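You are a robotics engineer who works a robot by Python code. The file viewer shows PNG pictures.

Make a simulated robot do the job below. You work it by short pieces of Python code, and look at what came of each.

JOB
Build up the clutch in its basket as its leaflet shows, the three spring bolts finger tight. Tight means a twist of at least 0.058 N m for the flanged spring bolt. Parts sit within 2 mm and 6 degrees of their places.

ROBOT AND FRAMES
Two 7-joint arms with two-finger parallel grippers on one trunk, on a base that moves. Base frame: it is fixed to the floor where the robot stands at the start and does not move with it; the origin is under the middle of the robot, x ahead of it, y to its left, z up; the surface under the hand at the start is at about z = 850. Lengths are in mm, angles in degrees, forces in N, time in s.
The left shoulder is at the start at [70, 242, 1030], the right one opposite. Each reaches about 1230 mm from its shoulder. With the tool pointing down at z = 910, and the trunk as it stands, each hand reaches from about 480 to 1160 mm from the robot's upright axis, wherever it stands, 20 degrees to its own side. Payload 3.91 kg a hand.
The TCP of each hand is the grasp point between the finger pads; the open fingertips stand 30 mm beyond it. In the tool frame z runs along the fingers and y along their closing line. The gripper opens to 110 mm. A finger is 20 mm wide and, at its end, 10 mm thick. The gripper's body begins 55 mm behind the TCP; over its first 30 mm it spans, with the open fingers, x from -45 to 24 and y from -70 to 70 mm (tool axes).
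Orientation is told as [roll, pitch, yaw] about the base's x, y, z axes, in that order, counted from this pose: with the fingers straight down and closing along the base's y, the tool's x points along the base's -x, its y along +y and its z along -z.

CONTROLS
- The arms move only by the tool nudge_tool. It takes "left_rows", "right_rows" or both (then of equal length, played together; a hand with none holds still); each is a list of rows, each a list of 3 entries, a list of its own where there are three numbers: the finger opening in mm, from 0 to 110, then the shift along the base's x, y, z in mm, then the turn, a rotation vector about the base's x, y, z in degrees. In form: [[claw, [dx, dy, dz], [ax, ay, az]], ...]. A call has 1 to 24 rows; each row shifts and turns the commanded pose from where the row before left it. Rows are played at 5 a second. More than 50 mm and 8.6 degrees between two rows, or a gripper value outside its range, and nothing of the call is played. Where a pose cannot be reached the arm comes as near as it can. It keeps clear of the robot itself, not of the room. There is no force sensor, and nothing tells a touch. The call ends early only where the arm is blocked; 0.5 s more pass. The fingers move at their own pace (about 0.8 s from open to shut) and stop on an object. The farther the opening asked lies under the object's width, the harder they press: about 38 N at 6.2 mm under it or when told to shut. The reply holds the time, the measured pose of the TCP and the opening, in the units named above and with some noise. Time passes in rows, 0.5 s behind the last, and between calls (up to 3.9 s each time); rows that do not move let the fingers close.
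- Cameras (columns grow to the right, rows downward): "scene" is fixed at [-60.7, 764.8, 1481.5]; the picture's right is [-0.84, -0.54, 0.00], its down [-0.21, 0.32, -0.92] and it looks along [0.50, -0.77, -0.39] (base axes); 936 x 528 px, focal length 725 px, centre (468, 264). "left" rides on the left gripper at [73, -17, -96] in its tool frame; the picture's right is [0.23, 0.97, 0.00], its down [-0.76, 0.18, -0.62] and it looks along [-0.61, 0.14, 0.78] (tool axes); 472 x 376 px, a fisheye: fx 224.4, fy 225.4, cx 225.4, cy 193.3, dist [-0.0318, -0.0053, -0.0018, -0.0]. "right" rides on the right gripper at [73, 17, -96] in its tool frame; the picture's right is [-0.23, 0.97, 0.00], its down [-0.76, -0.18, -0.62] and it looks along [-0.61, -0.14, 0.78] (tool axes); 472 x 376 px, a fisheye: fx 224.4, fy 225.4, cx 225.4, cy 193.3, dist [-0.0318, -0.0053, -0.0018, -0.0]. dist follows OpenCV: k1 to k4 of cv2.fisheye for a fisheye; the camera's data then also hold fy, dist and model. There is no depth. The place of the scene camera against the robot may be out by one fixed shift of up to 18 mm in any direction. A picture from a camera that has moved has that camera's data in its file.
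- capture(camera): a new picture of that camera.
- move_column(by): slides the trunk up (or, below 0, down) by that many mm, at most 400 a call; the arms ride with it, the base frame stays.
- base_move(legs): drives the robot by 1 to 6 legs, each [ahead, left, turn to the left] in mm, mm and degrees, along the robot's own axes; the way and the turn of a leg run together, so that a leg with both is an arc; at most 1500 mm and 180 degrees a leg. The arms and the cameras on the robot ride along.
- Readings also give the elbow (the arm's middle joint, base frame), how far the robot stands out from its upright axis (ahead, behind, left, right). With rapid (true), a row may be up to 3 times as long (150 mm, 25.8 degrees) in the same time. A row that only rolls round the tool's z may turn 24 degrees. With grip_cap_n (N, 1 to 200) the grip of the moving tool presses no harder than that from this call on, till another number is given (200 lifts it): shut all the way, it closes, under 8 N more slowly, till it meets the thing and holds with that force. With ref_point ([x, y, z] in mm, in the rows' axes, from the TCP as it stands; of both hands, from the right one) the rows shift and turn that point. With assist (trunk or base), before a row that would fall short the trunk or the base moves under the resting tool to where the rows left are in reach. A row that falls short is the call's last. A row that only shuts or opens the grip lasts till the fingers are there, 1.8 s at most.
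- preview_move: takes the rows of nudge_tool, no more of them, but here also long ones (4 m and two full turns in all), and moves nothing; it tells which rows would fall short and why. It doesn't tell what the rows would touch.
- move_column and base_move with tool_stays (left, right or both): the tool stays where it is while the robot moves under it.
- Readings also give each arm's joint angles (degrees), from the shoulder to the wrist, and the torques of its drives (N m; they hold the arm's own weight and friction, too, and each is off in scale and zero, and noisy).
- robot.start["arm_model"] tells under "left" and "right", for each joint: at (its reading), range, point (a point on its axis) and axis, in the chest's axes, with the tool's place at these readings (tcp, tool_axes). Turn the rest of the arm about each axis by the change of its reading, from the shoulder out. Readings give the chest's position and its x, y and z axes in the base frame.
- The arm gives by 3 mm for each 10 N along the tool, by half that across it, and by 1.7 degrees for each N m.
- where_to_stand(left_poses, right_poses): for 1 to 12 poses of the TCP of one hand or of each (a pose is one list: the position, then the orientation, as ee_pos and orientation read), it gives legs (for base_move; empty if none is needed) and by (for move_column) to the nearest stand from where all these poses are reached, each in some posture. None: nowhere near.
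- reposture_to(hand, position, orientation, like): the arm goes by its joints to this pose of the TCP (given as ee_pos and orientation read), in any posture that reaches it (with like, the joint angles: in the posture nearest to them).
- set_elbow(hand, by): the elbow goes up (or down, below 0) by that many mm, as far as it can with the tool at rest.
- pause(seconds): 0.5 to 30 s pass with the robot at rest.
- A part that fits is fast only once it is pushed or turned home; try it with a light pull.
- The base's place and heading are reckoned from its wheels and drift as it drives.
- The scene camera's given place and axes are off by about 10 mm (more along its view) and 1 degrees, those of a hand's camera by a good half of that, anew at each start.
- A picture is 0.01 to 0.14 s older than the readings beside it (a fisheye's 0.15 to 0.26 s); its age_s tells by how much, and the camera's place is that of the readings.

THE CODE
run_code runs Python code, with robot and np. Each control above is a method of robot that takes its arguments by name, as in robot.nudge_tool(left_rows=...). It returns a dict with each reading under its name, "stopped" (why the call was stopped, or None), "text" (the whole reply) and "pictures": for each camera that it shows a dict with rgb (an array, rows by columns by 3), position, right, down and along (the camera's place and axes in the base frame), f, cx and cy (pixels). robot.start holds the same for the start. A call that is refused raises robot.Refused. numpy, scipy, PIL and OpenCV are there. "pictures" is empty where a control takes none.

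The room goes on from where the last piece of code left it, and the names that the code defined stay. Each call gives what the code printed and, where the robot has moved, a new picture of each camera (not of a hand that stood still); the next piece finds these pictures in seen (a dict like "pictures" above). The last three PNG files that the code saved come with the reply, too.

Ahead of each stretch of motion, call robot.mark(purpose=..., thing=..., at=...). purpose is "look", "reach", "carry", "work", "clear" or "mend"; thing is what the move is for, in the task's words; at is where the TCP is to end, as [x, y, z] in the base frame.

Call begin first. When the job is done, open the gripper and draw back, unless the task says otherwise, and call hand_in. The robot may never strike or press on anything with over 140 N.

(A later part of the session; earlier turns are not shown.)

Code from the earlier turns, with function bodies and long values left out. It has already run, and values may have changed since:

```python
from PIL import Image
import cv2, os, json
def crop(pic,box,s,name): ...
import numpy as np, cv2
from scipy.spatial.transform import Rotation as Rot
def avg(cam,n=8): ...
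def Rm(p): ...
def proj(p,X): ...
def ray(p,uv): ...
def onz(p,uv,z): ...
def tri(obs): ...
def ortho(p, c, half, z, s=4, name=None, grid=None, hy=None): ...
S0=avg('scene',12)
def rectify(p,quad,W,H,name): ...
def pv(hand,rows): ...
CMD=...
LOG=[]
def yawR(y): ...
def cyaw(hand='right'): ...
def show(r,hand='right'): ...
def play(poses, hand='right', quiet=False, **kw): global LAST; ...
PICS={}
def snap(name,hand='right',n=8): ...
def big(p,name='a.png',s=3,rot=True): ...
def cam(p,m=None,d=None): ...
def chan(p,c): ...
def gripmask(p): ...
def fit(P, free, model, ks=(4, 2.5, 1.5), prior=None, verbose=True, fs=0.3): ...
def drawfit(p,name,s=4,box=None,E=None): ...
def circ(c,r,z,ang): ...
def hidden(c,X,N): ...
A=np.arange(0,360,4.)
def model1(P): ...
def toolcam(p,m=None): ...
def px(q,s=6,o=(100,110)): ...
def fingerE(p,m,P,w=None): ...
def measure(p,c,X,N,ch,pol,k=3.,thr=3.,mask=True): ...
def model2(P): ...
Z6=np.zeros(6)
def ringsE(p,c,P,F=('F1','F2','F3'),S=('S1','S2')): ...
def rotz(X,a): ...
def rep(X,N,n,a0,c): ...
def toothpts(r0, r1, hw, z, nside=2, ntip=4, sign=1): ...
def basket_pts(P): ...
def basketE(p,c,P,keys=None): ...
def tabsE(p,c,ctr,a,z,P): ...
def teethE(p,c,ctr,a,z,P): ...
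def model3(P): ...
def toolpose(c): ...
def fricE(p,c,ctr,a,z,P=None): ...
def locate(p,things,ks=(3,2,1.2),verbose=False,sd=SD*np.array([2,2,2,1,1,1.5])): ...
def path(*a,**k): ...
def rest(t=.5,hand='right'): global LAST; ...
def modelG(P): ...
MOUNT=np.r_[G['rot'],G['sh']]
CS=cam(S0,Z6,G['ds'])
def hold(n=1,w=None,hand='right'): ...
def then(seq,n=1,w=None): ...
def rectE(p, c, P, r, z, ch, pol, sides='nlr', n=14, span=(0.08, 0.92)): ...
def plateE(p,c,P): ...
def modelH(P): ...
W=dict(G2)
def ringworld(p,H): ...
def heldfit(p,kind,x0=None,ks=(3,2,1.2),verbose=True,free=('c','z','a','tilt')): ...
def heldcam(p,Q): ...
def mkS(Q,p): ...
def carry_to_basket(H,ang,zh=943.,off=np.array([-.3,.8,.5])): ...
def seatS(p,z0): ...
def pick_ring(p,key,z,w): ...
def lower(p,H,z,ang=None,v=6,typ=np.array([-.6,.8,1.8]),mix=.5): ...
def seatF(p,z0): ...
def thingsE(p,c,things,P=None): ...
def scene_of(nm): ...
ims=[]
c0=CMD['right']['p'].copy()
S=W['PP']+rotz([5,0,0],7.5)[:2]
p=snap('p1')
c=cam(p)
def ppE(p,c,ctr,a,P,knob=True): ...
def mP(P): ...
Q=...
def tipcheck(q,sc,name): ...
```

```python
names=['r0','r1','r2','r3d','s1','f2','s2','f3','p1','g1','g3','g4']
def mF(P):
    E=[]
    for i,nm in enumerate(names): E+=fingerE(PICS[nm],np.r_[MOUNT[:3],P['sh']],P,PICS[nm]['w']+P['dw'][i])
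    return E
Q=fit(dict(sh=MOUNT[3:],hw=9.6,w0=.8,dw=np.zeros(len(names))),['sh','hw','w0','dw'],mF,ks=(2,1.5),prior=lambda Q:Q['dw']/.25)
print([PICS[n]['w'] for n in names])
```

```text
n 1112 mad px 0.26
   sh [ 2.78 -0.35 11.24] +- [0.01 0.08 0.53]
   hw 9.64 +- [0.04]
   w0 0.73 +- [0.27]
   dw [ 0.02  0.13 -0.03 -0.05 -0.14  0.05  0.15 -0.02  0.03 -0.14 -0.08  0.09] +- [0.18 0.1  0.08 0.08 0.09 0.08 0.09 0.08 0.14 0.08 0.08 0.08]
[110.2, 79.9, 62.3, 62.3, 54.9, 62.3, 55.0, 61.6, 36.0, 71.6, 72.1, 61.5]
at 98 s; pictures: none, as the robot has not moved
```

```python
W['knobgrip']=W['PP']+rotz([5,0,0],6.9)[:2]
r=pick_ring(p,'knobgrip',902.3,10)
r=play(hold(1))
p=snap('g6')
def mkP(Q,p): return ppE(p,heldcam(p,Q),(0,0),Q['a'],dict(W,zP=0.,zK=W['zK']-W['zP']))
H=fit(dict(c=[-5,0],z=-36.,a=-.4,tilt=[0,0]),['c','z','a','tilt'],lambda Q:mkP(Q,p),ks=(3,2,1.2),prior=lambda Q:Q['tilt']/.5); drawfit(p,'a.png',5,(100,30,340,250))
```

```text
t 100.2 stop None pos [680.6, -492.2, 903.0] ori [0.1, 0.0, 7.3] w 19.8 | cmd [ 681.21 -492.41  900.12] 7.5
   q [98.8, 74.5, -92.5, 110.6, -86.0, 94.5, -151.1] tau [29.79, -5.16, 22.06, -0.24, 0.07, -0.14, 0.07] chest [8.0, -1.9, 1030.1]
t 100.5 stop None pos [680.6, -492.2, 903.0] ori [0.1, 0.0, 7.3] w 19.8 | cmd [ 681.21 -492.41  900.12] 7.5
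   q [98.8, 74.5, -92.5, 110.6, -86.0, 94.5, -151.1] tau [29.84, -5.07, 22.11, -0.66, 0.1, -0.07, -0.02] chest [8.0, -1.9, 1030.1]
n 112 mad px 0.207
   c [-5.32 -0.17] +- [0.03 0.03]
   z -36.99 +- [0.05]
   a -0.36 +- [0.1]
   tilt [-0.04 -0.14] +- [0.08 0.09]
at 101 s; pictures: scene, right, a.png
```

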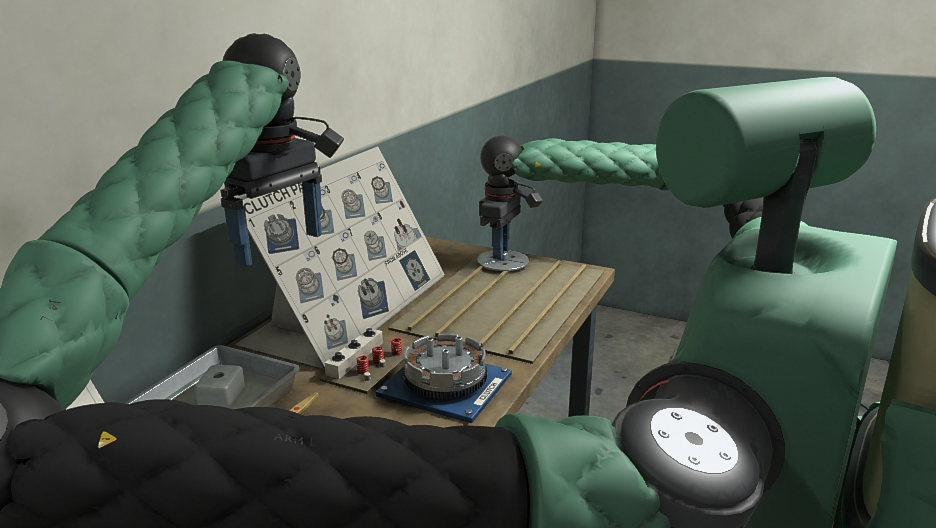

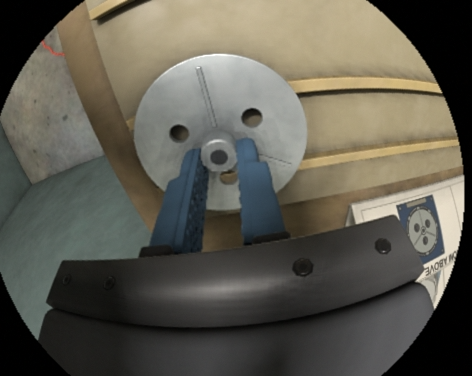

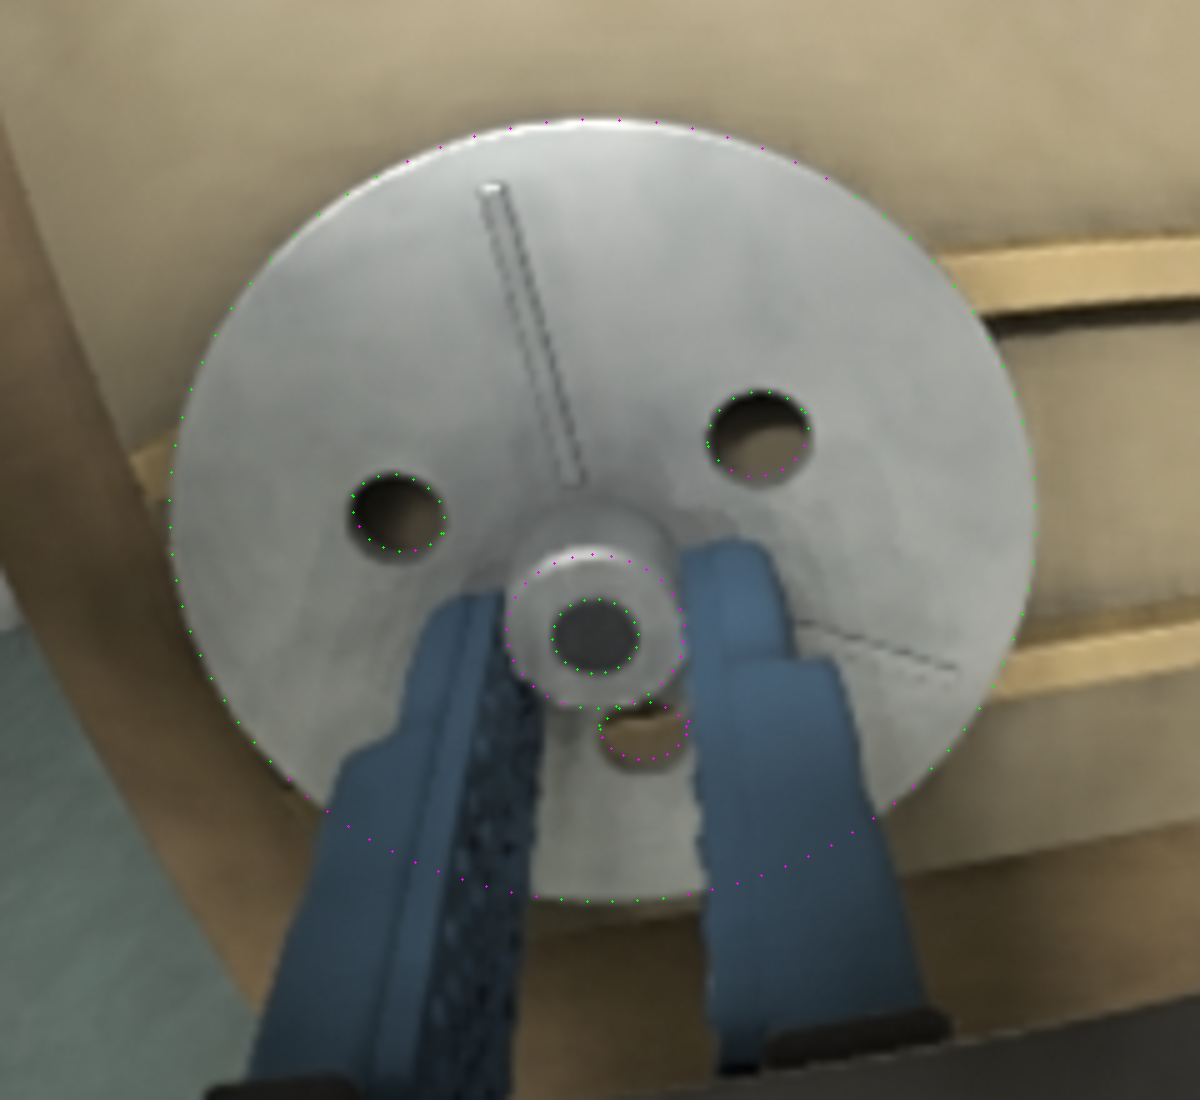

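```python
H={k:H[k] for k in('c','z','a','tilt')}
robot.mark(purpose='carry',thing='pressure plate',at=[514,-30,937])
c0=CMD['right']['p'].copy(); yaw=float(7.0-H['a']); B=np.r_[W['B']-rotz(np.r_[H['c'],0],yaw)[:2]+[.2,0],0]-np.array([-1.5,.8,2.])
r=play(then(path([[c0[0],c0[1],985],B+[0,0,1004],B+[0,0,972.5]],yaw=yaw,rad=28,v=36,yr=(.1,.8)),2))
p=snap('h6'); H2=fit(H,['c','z','a','tilt'],lambda Q:mkP(Q,p),ks=(2,1.2),prior=lambda Q:Q['tilt']/.5)
def maskheld(p,H,R=57.5):
    gm=gripmask(p).copy(); c=heldcam(p,H); X,_=circ((0,0),R,0,A); X2,_=circ((0,0),R,-4.2,A)
    cv2.fillConvexPoly(gm,cv2.convexHull(proj(c,np.r_[X,X2]).round().astype(np.int32)),1); p['gm']=gm
maskheld(p,H2); locate(p,['Pl','Bw'],verbose=True); drawfit(p,'a.png',5,(100,0,340,250)); ringworld(p,H); ringworld(p,H2)
```

```text
t 106.1 stop None pos [514.2, -30.5, 974.3] ori [0.1, 0.0, 7.3] w 19.8 | cmd [516.13 -30.29 970.5 ] 7.36
   q [106.4, 36.1, -88.4, 130.7, -73.0, 89.9, -92.6] tau [38.1, -2.33, 19.36, -5.26, 0.09, -0.19, 0.03] chest [9.3, -0.2, 1029.2]
n 110 mad px 0.19
   c [-5.42 -0.11] +- [0.03 0.02]
   z -36.74 +- [0.05]
   a -0.37 +- [0.09]
   tilt [ 0.1  -0.15] +- [0.07 0.08]
n 112 mad px 0.18
   d [-0.9   1.07  0.33  0.06 -0.01 -0.18] +- [0.14 0.16 0.1  0.04 0.04 0.04]
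d [-0.9   1.07  0.33  0.06 -0.01 -0.18] tool [514.12 -29.03 975.03] [0.05 0.07 7.16] true-cmd [-2.    1.26  4.53] -0.2 true-read [-0.08  1.47  0.73]
ring [508.82 -29.84 938.04] err [-0.35  0.5 ] angle 6.8 tilt [-0.07 -0.01]
ring [508.71 -29.79 938.29] err [-0.46  0.55] angle 6.79 tilt [-0.07 -0.16]
at 106 s; pictures: scene, right, a.png
```

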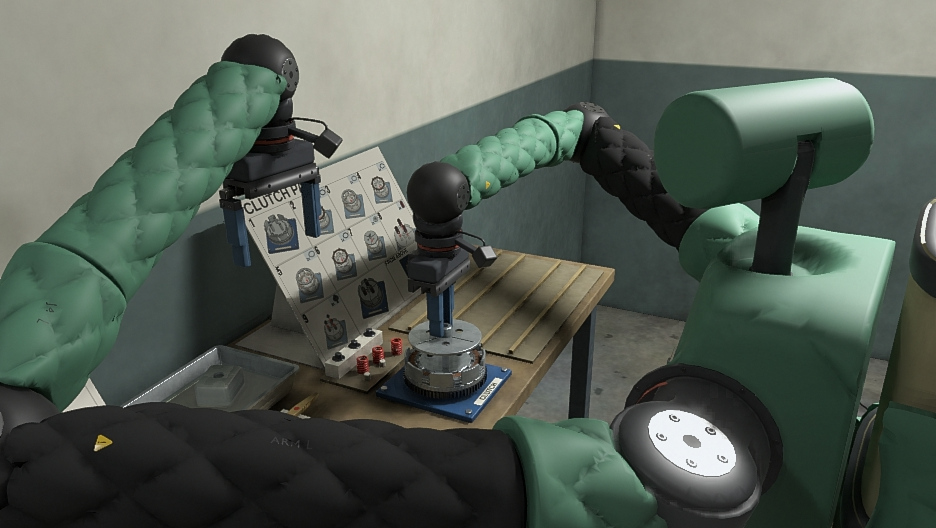

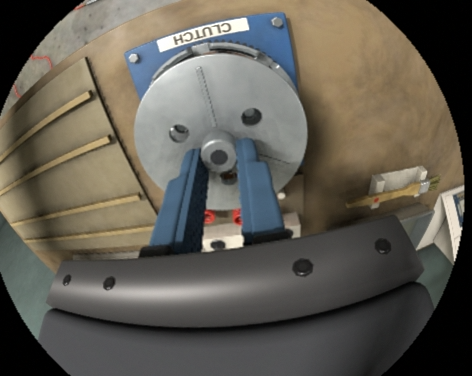

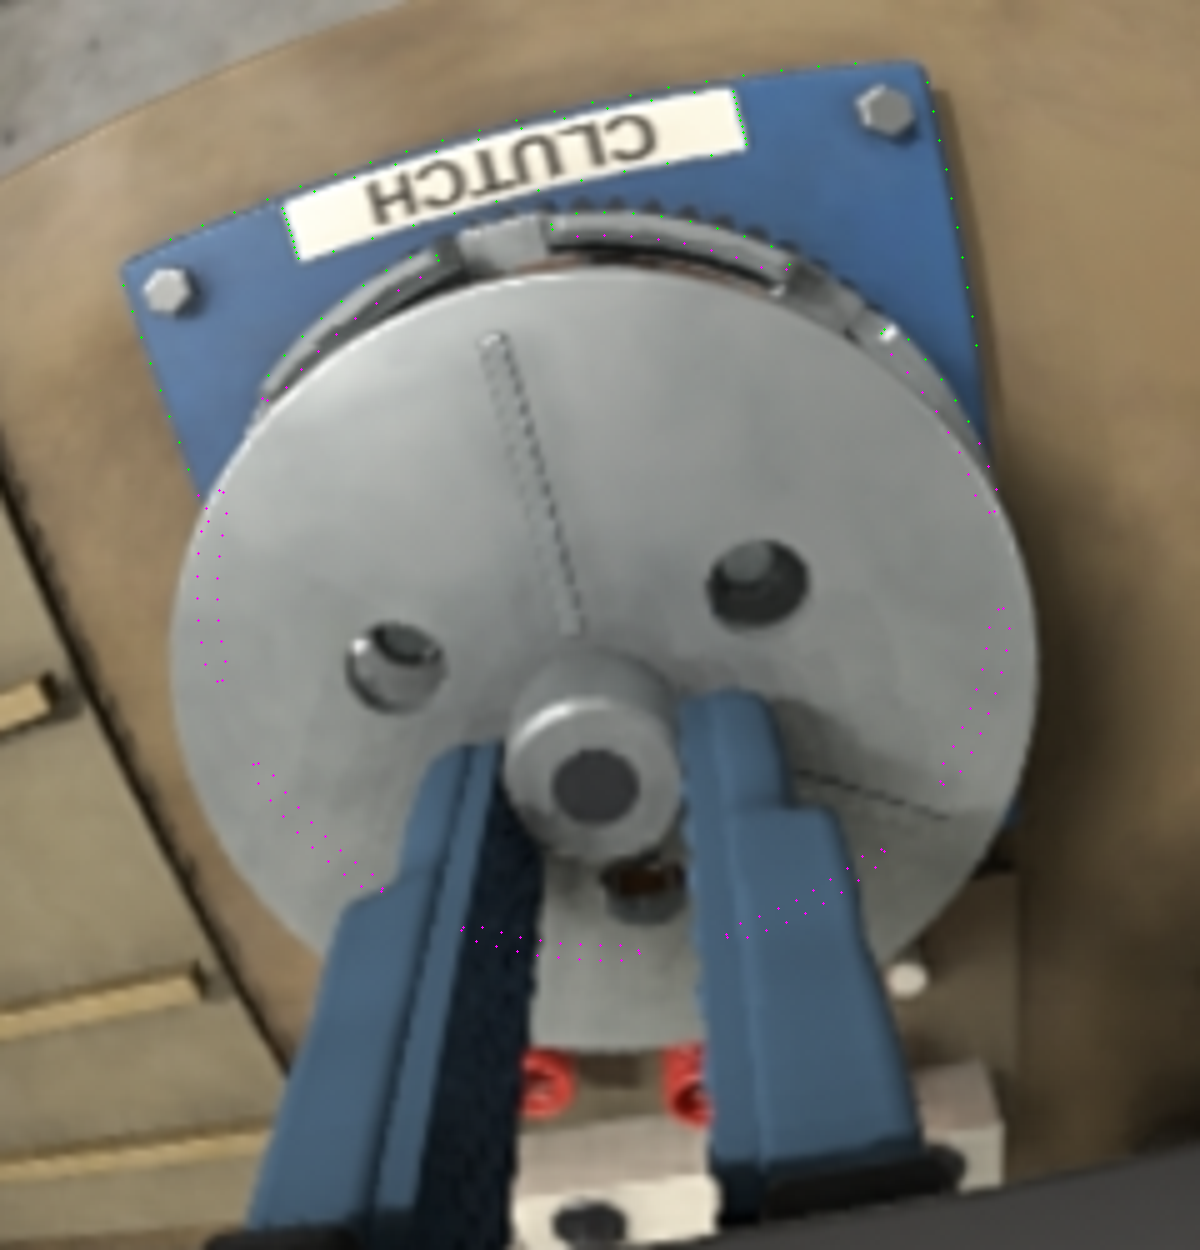

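```python
H=H2
r=lower(p,H,960.5,typ=np.array([-1.5,.7,3.]),v=5)
p=snap('i6'); H2=fit(H,['c','z','a','tilt'],lambda Q:mkP(Q,p)[::2],ks=(2,1.2),prior=lambda Q:np.r_[Q['tilt']/.5,Q['a']-H['a']]); maskheld(p,H2); locate(p,['Pl','Bw']); ringworld(p,H); crop(p,(100,0,340,250),5,'a.png')
```

```text
ring [508.71 -29.79 938.29] err [-0.46  0.55] angle 6.79 tilt [-0.07 -0.16]
t 107.4 stop None pos [514.0, -29.7, 960.4] ori [0.0, 0.1, 7.3] w 19.8 | cmd [516.33 -30.56 956.74] 7.36
   q [105.3, 36.2, -89.1, 131.1, -74.5, 89.4, -92.3] tau [38.72, -2.28, 19.54, -4.67, 0.26, -0.15, 0.0] chest [9.3, -0.1, 1029.2]
n 74 mad px 0.17
   c [-5.38 -0.07] +- [0.03 0.02]
   z -36.72 +- [0.04]
   a -0.37 +- [0.57]
   tilt [ 0.12 -0.19] +- [0.06 0.07]
d [-0.36 -0.61  0.94  0.16  0.01 -0.17] tool [514.11 -31.03 960.6 ] [0.11 0.08 7.07] true-cmd [-2.22 -0.46  3.87] -0.29 true-read [ 0.11 -1.33  0.2 ]
ring [508.69 -31.74 923.87] err [-0.49 -1.39] angle 6.7 tilt [-0.04 -0.22]
at 107 s; pictures: scene, right, a.png
```

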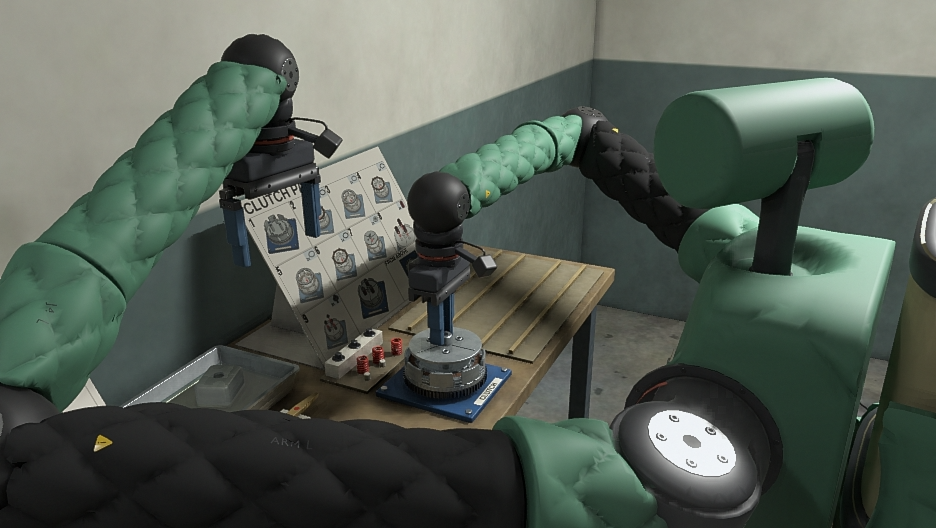

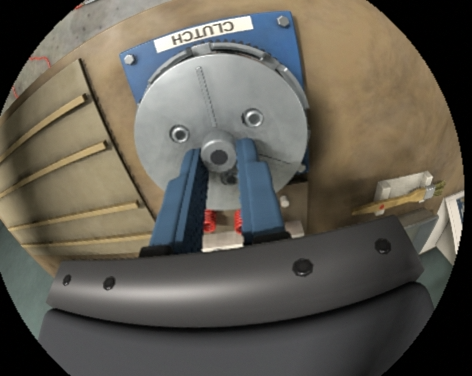

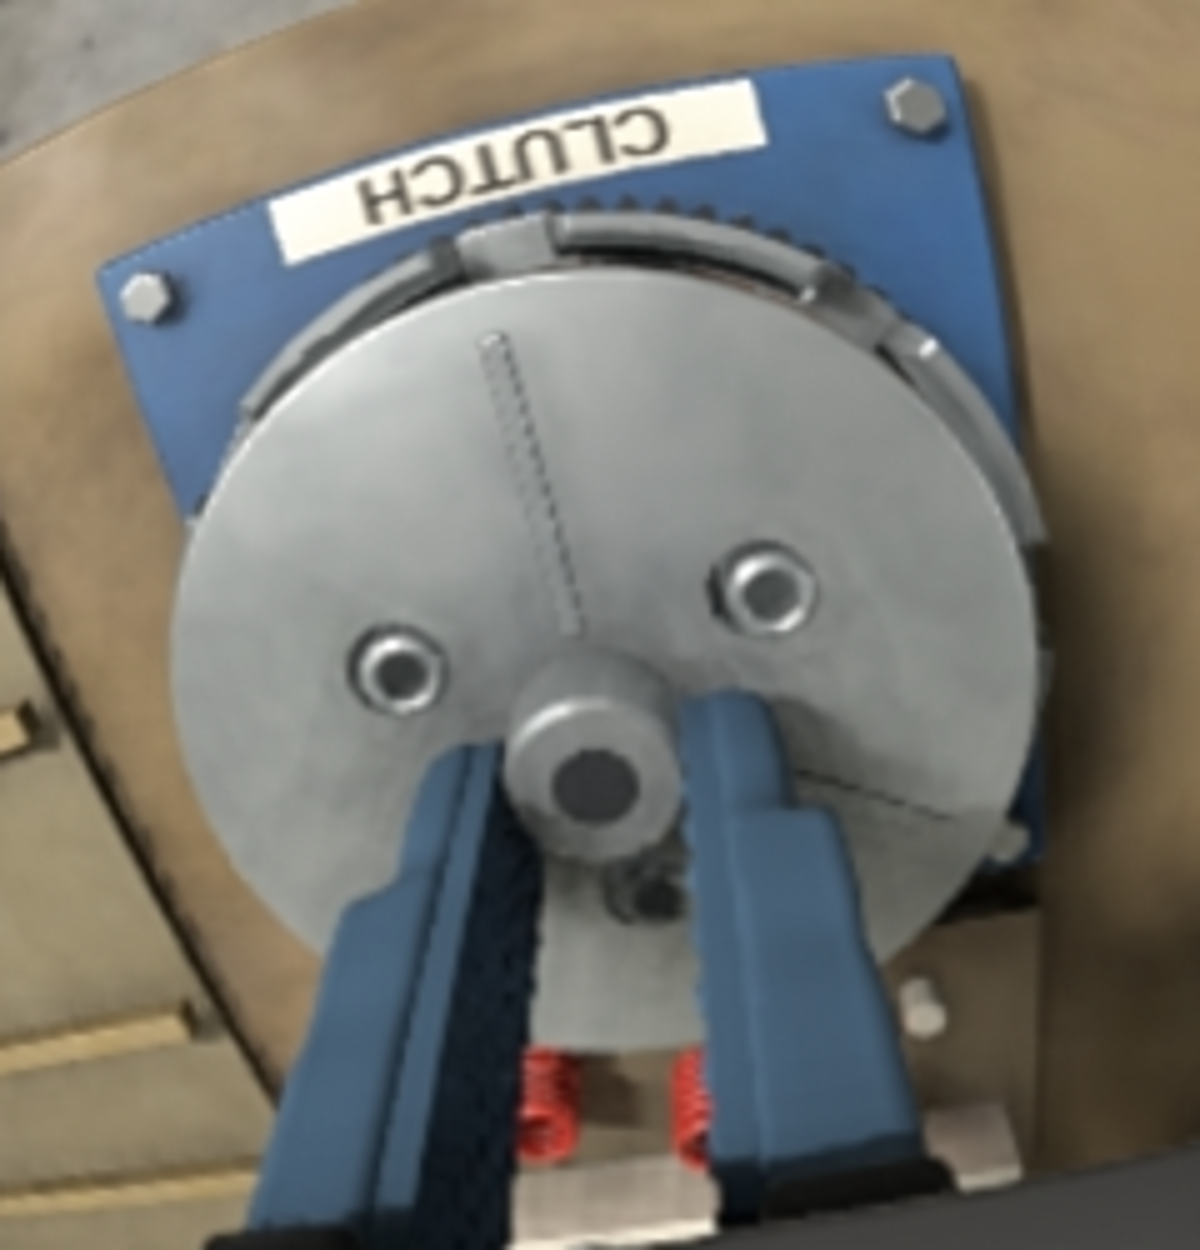

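```python
c0=CMD['right']['p'].copy(); tgt=c0+[.4,1.0,936.3-p['tp'][2]]
r=play(then(path([[tgt[0],tgt[1],c0[2]-5],tgt],yaw=7.55,v=8,rad=3),2))
p=snap('j6'); H2=fit(H,['c','z','a','tilt'],lambda Q:mkP(Q,p)[::2],ks=(2,1.2),prior=lambda Q:np.r_[Q['tilt']/.5,Q['a']-H['a']]); locate(p,['Pl','Bw','Bp']); ringworld(p,H2); crop(p,(100,0,340,250),5,'a.png')
```

```text
t 108.9 stop None pos [515.4, -30.1, 936.9] ori [0.1, 0.0, 7.3] w 19.8 | cmd [516.73 -29.56 932.43] 7.55
   q [103.5, 36.0, -90.2, 131.6, -77.1, 88.6, -91.9] tau [36.15, -1.65, 15.01, -2.18, 0.52, -0.18, 0.07] chest [9.0, -0.1, 1029.2]
n 73 mad px 0.203
   c [-5.24 -0.19] +- [0.04 0.03]
   z -37.17 +- [0.06]
   a -0.37 +- [0.68]
   tilt [-0.    0.04] +- [0.08 0.09]
d [ 0.23  0.33  0.8   0.06  0.47 -0.12] tool [515.72 -29.53 936.74] [0.04 0.55 7.2 ] true-cmd [-1.01  0.04  4.3 ] -0.35 true-read [ 0.32  0.57 -0.16]
ring [510.19 -30.39 899.62] err [ 1.02 -0.05] angle 6.83 tilt [0.59 0.03]
at 109 s; pictures: scene, right, a.png
```

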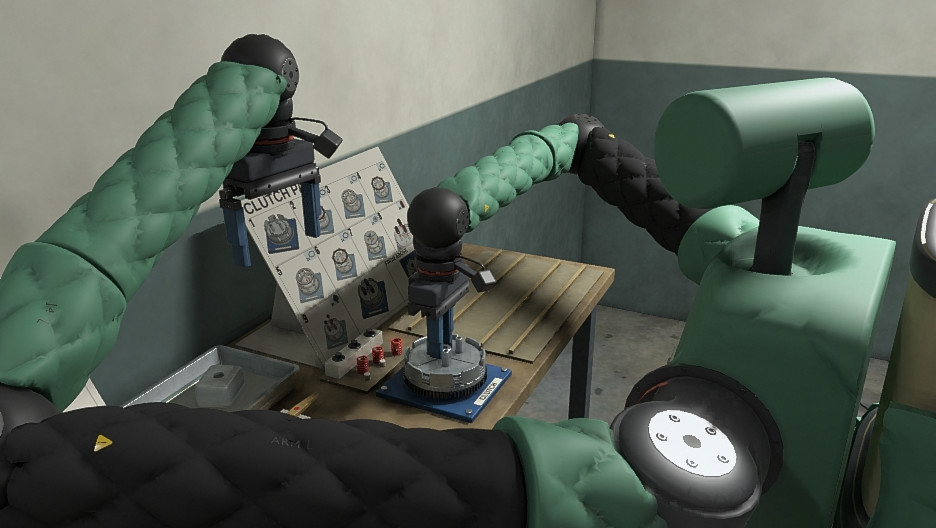

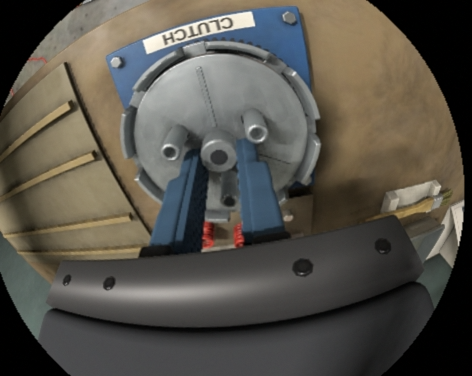

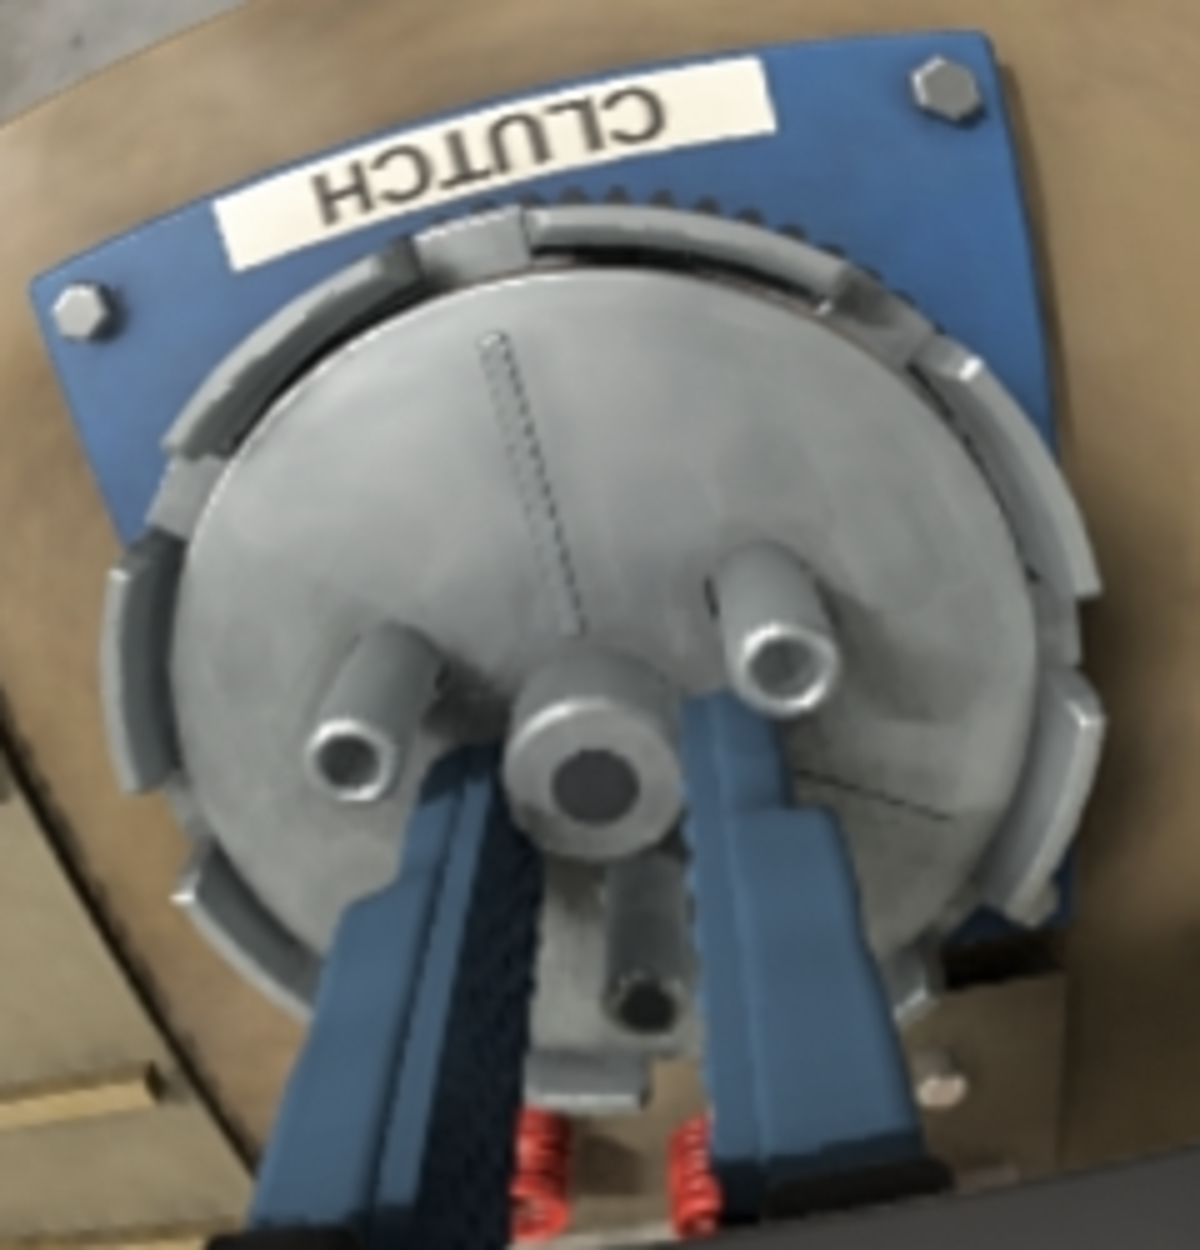

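```python
robot.mark(purpose='clear',thing='pressure plate',at=[515,-30,975])
r=play(hold(2,w=32))
p=snap('k6'); locate(p,['Pl','Bw','Bp'])
Q=fit(dict(c=W['B'].copy(),z=900.),['c','z'],lambda Q:ppE(p,p['c'],Q['c'],7.,dict(W,zP=Q['z'],zK=Q['z']+15.8))[::2],ks=(2,1.2))
crop(PICS['s1'],(360,110,472,225),11,'a.png'); crop(S0,(320,322,410,395),14,'b.png'); crop(PICS['r1'],(365,82,445,150),14,'c.png')
```

```text
t 109.7 stop None pos [514.2, -28.8, 934.5] ori [0.0, 0.2, 7.8] w 32.0 | cmd [516.73 -29.56 932.43] 7.55
   q [103.5, 36.0, -90.9, 131.8, -77.4, 88.1, -92.3] tau [38.84, -1.92, 19.83, -3.69, -0.05, -0.22, -0.02] chest [9.9, 1.9, 1032.4]
d [-0.37 -0.24 -0.81  0.02  0.25 -0.04] tool [515.08 -29.74 933.91] [-0.02  0.48  7.71] true-cmd [-1.65 -0.17  1.47] 0.16 true-read [ 0.88 -0.94 -0.59]
n 70 mad px 0.227
   c [510.   -30.48] +- [0.04 0.03]
   z 899.86 +- [0.07]
at 110 s; pictures: scene, right, a.png, b.png, c.png
```

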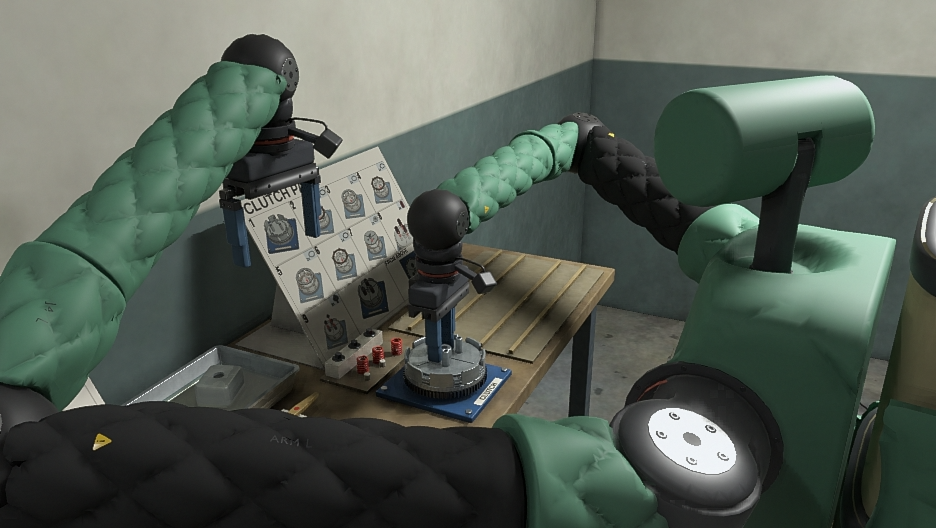

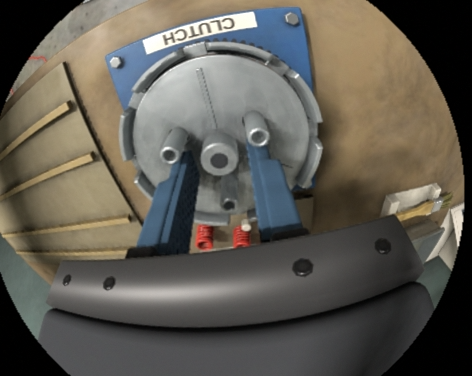

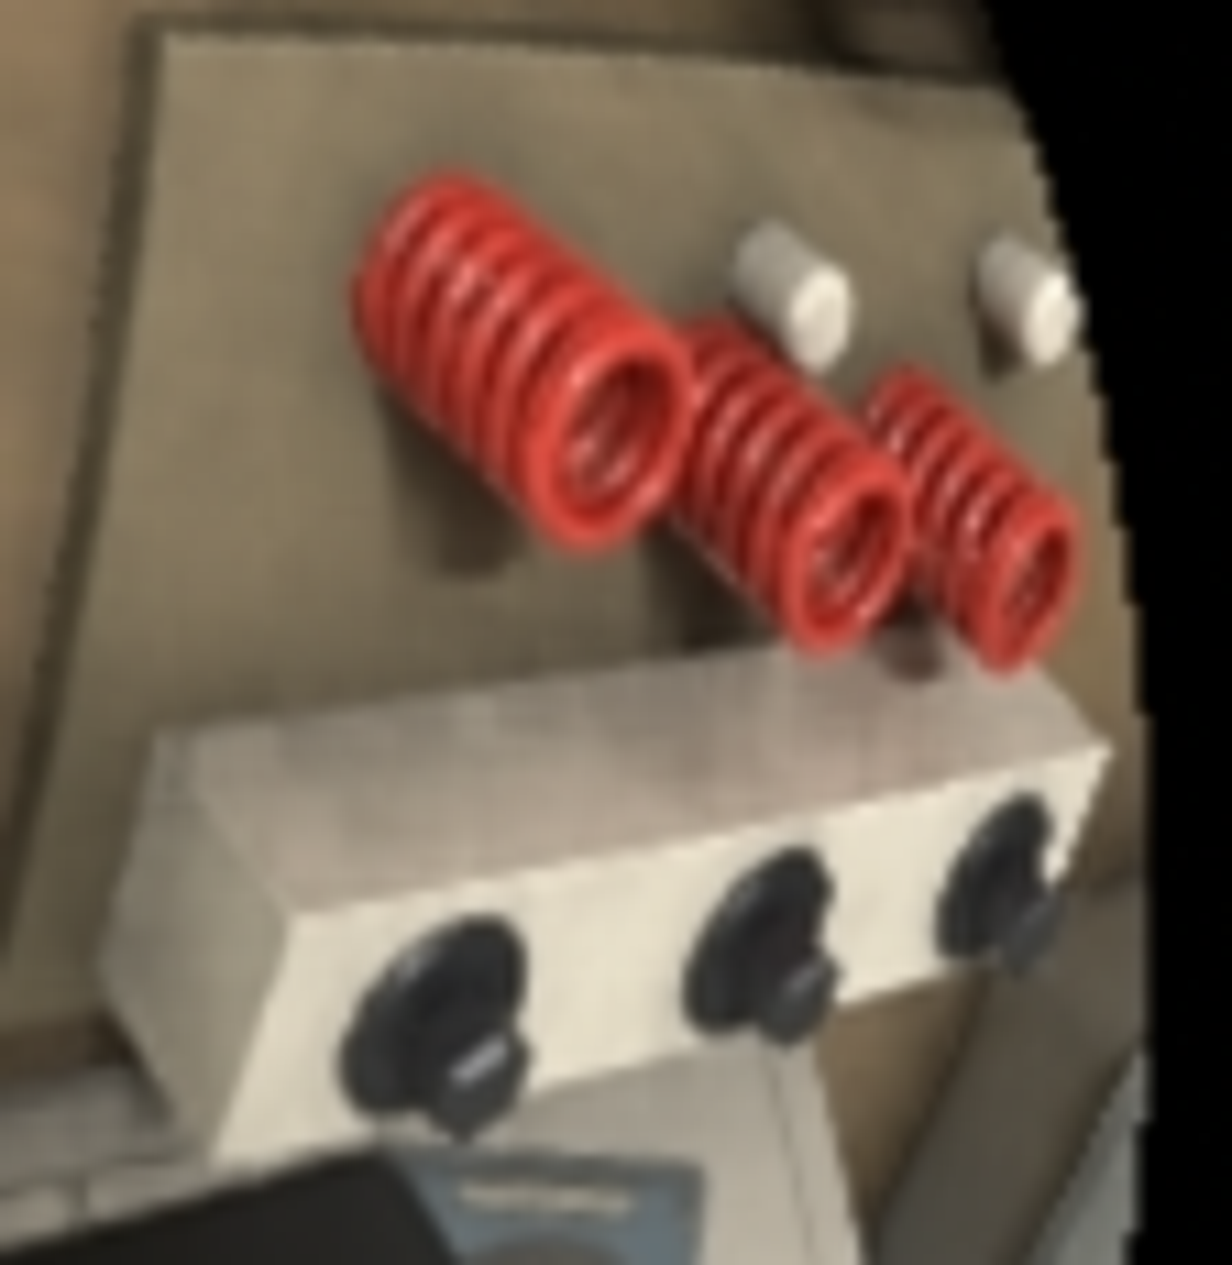

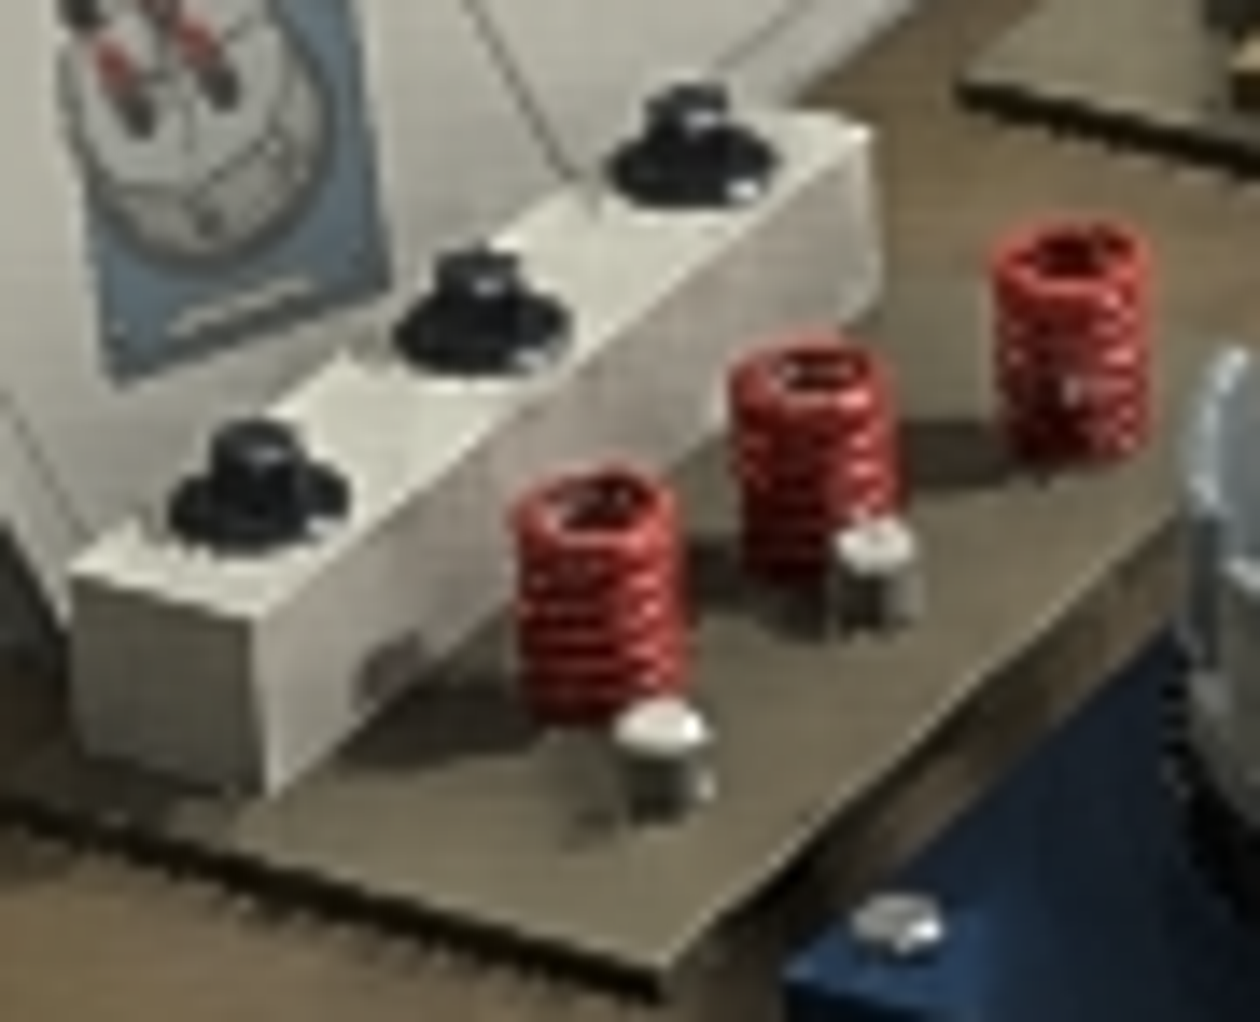

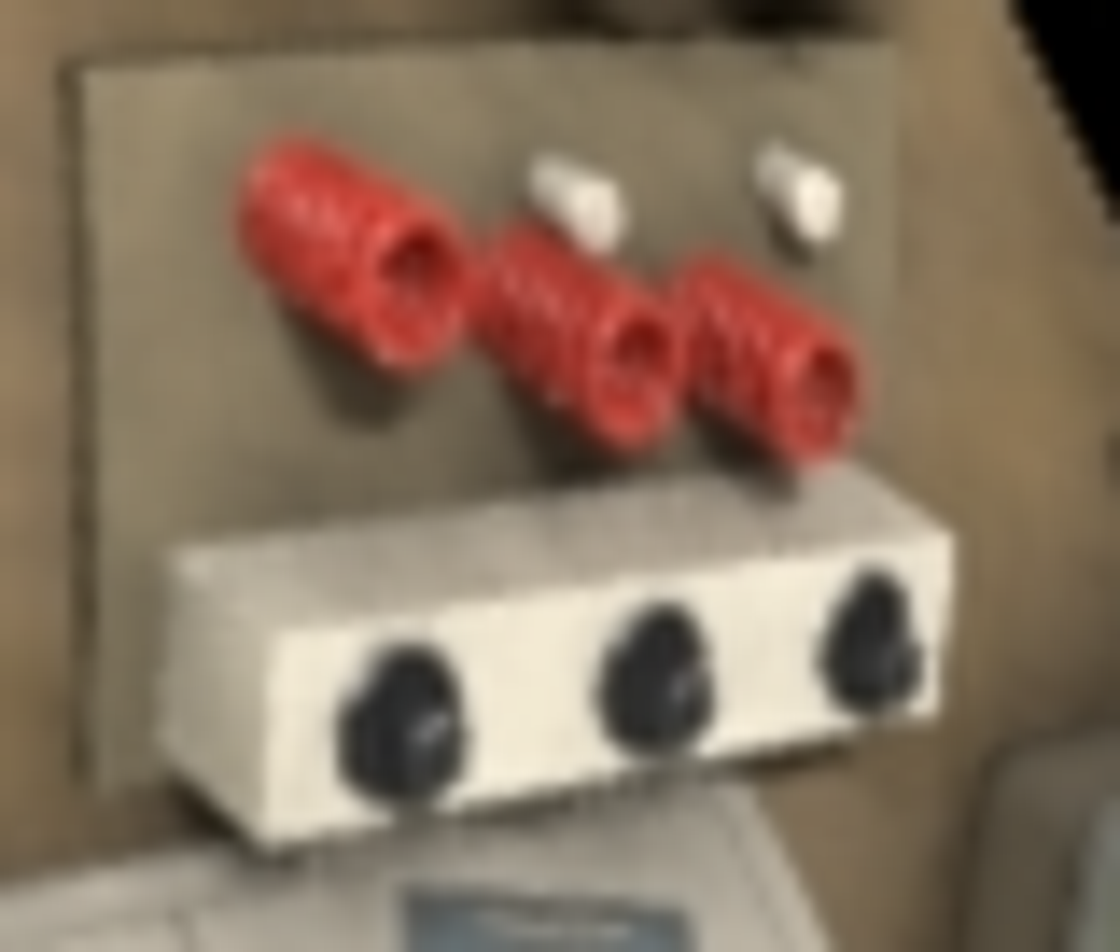

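```python
cs1=PICS['s1']['c']; cr1=PICS['r1']['c']
def T3(a,b,c): 
    X,e=tri([(cs1,px(a,11,(360,110))),(CS,px(b,14,(320,322))),(cr1,px(c,14,(365,82)))]); return np.round(X,1),e
for nm,a,b,c in (('sp1',(612,430),(1075,256),(420,285)),('sp2',(846,550),(810,374),(636,368)),('sp3',(1026,582),(596,506),(820,384)),('peg2',(820,316),(874,545),(600,216)),('peg3',(1052,314),(662,726),(820,204)),
   ('head1',(484,1086),(687,100),(436,742)),('head2',(800,996),(478,262),(688,700)),('head3',(1030,930),(255,438),(902,662)),('fl1',(434,1012),(693,160),(400,722)),('fl2',(758,940),(482,322),(654,680)),('fl3',(992,876),(260,498),(868,640))):
    print(nm,*T3(a,b,c))
print('block',T3((300,918),(872,128),(274,632)),T3((1108,748),(256,620),(952,532)),T3((180,735),(884,290),(176,548)))
for a,b in (((1075,256),(1070,440)),((596,506),(603,700))): print(onz(CS,px(b,14,(320,322)),853.))
print(np.linalg.norm(onz(CS,px((513,510),14,(320,322)),882.)-onz(CS,px((680,500),14,(320,322)),882.)),np.linalg.norm(onz(CS,px((168,505),14,(320,322)),880.)-onz(CS,px((350,495),14,(320,322)),880.)))
```

```text
sp1 [629.4 -61.1 879.2] [array([0.1, 0.2]), array([-0.1, -0. ]), array([-0.1, -0.1])]
sp2 [637.5 -21.9 879. ] [array([-0. ,  0.4]), array([0.2, 0.1]), array([0.1, 0. ])]
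sp3 [638.1  15.4 879.1] [array([ 0.2, -0.1]), array([0.3, 0.3]), array([0.1, 0.5])]
peg2 [624.1 -15.7 863.4] [array([-0.1,  0.2]), array([0.1, 0. ]), array([ 0.1, -0. ])]
peg3 [618.3  29.  863.7] [array([-0.2,  0.3]), array([0.2, 0.1]), array([ 0.2, -0.1])]
head1 [682.  -54.5 887.5] [array([-0.1, -0.5]), array([0.5, 0.4]), array([0.4, 0.9])]
head2 [676.7  -9.9 887.3] [array([-0.1, -0.1]), array([0.5, 0.4]), array([0.3, 0.6])]
head3 [671.3  35.  887.3] [array([-0.1, -0.5]), array([0.4, 0.2]), array([0.3, 0.6])]
fl1 [682.4 -54.6 879.3] [array([-0. ,  0.4]), array([0.2, 0.3]), array([0.1, 0.2])]
fl2 [677.1  -9.6 879.7] [array([-0.2,  0.2]), array([0.2, 0.2]), array([0.2, 0.1])]
fl3 [671.4  35.2 879.6] [array([-0.2, -0. ]), array([0.2, 0.2]), array([0.2, 0.2])]
block (array([671.9, -75.5, 877.8]), [array([-0.3, -0.6]), array([ 0.1, -0. ]), array([0.3, 0.3])]) (array([656.2,  53.3, 878.1]), [array([-0.4, -0.6]), array([ 0. , -0.2]), array([0.3, 0.2])]) (array([671.1, -74.9, 855.8]), [array([-0.5, -0.4]), array([-0. , -0.1]), array([0.3, 0.1])])
[631.71944749 -61.58658481 853.        ]
[640.10864999  14.94166816 853.        ]
18.852317181744247 20.577328597571505
at 110 s; pictures: none, as the robot has not moved
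```

```python
W.update(sp1=np.array([629.4,-61.1]),sp2=np.array([637.5,-21.9]),sp3=np.array([638.1,15.4]),zsp=np.array(879.1),hsp=np.array(26.5),rsp=np.array([6.,9.25]))
def springE(p,c,ctr,zt,P):
    E=[]; an=np.arange(0,360,10.); d=c['position'][:2]-np.asarray(ctr); a0=np.degrees(np.arctan2(d[1],d[0])); R=P['rsp'][1]
    X,N=circ(ctr,R,zt-1.2,a0+180+np.linspace(-80,80,17)); E.append((p,c,X,N,'redlin',-1))
    X,N=circ(ctr,R,zt-P['hsp']+1.2,a0+np.linspace(-80,80,17)); E.append((p,c,X,N,'redlin',-1))
    da=np.degrees(np.arccos(R/np.linalg.norm(d)))
    for s in(1,-1):
        zz=zt-P['hsp']*np.linspace(.08,.92,14); X,N=circ(ctr,R-.15,0,np.full(14,a0+s*da)); X[:,2]=zz; E.append((p,c,X,(N,np.tile([0,0,1.],(14,1))),'redlin',-1))
    X,N=circ(ctr,P['rsp'][0],zt-.6,a0+np.linspace(-80,80,13)); E.append((p,c,X,-N,'redlin',-1))
    return E
c0=CMD['right']['p'].copy(); S=W['sp1']
robot.mark(purpose='reach',thing='first spring',at=[629,-61,902])
r=play(then(path([[c0[0],c0[1],976],[S[0]+1.5,S[1],962],[S[0]+1.5,S[1],917]],yaw=7,w=29,rad=20,v=30,yr=(.2,.9),wr=(.3,.7)),2))
p=snap('q1'); c=cam(p); drawfit(p,'b.png',5,(100,0,340,250),E=sum([springE(p,c,W[k],W['zsp'],W) for k in('sp1','sp2','sp3')],[]))
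```

```text
t 112.0 stop None pos [630.1, -61.6, 919.3] ori [-0.1, 0.2, 7.3] w 28.9 | cmd [630.9 -61.1 917. ] 7.0
   q [101.0, 38.5, -92.3, 120.1, -80.6, 89.7, -105.9] tau [41.65, -0.53, 20.71, -2.15, 0.29, -0.16, 0.08] chest [11.2, 0.7, 1029.0]
at 112 s; pictures: scene, right, b.png
```

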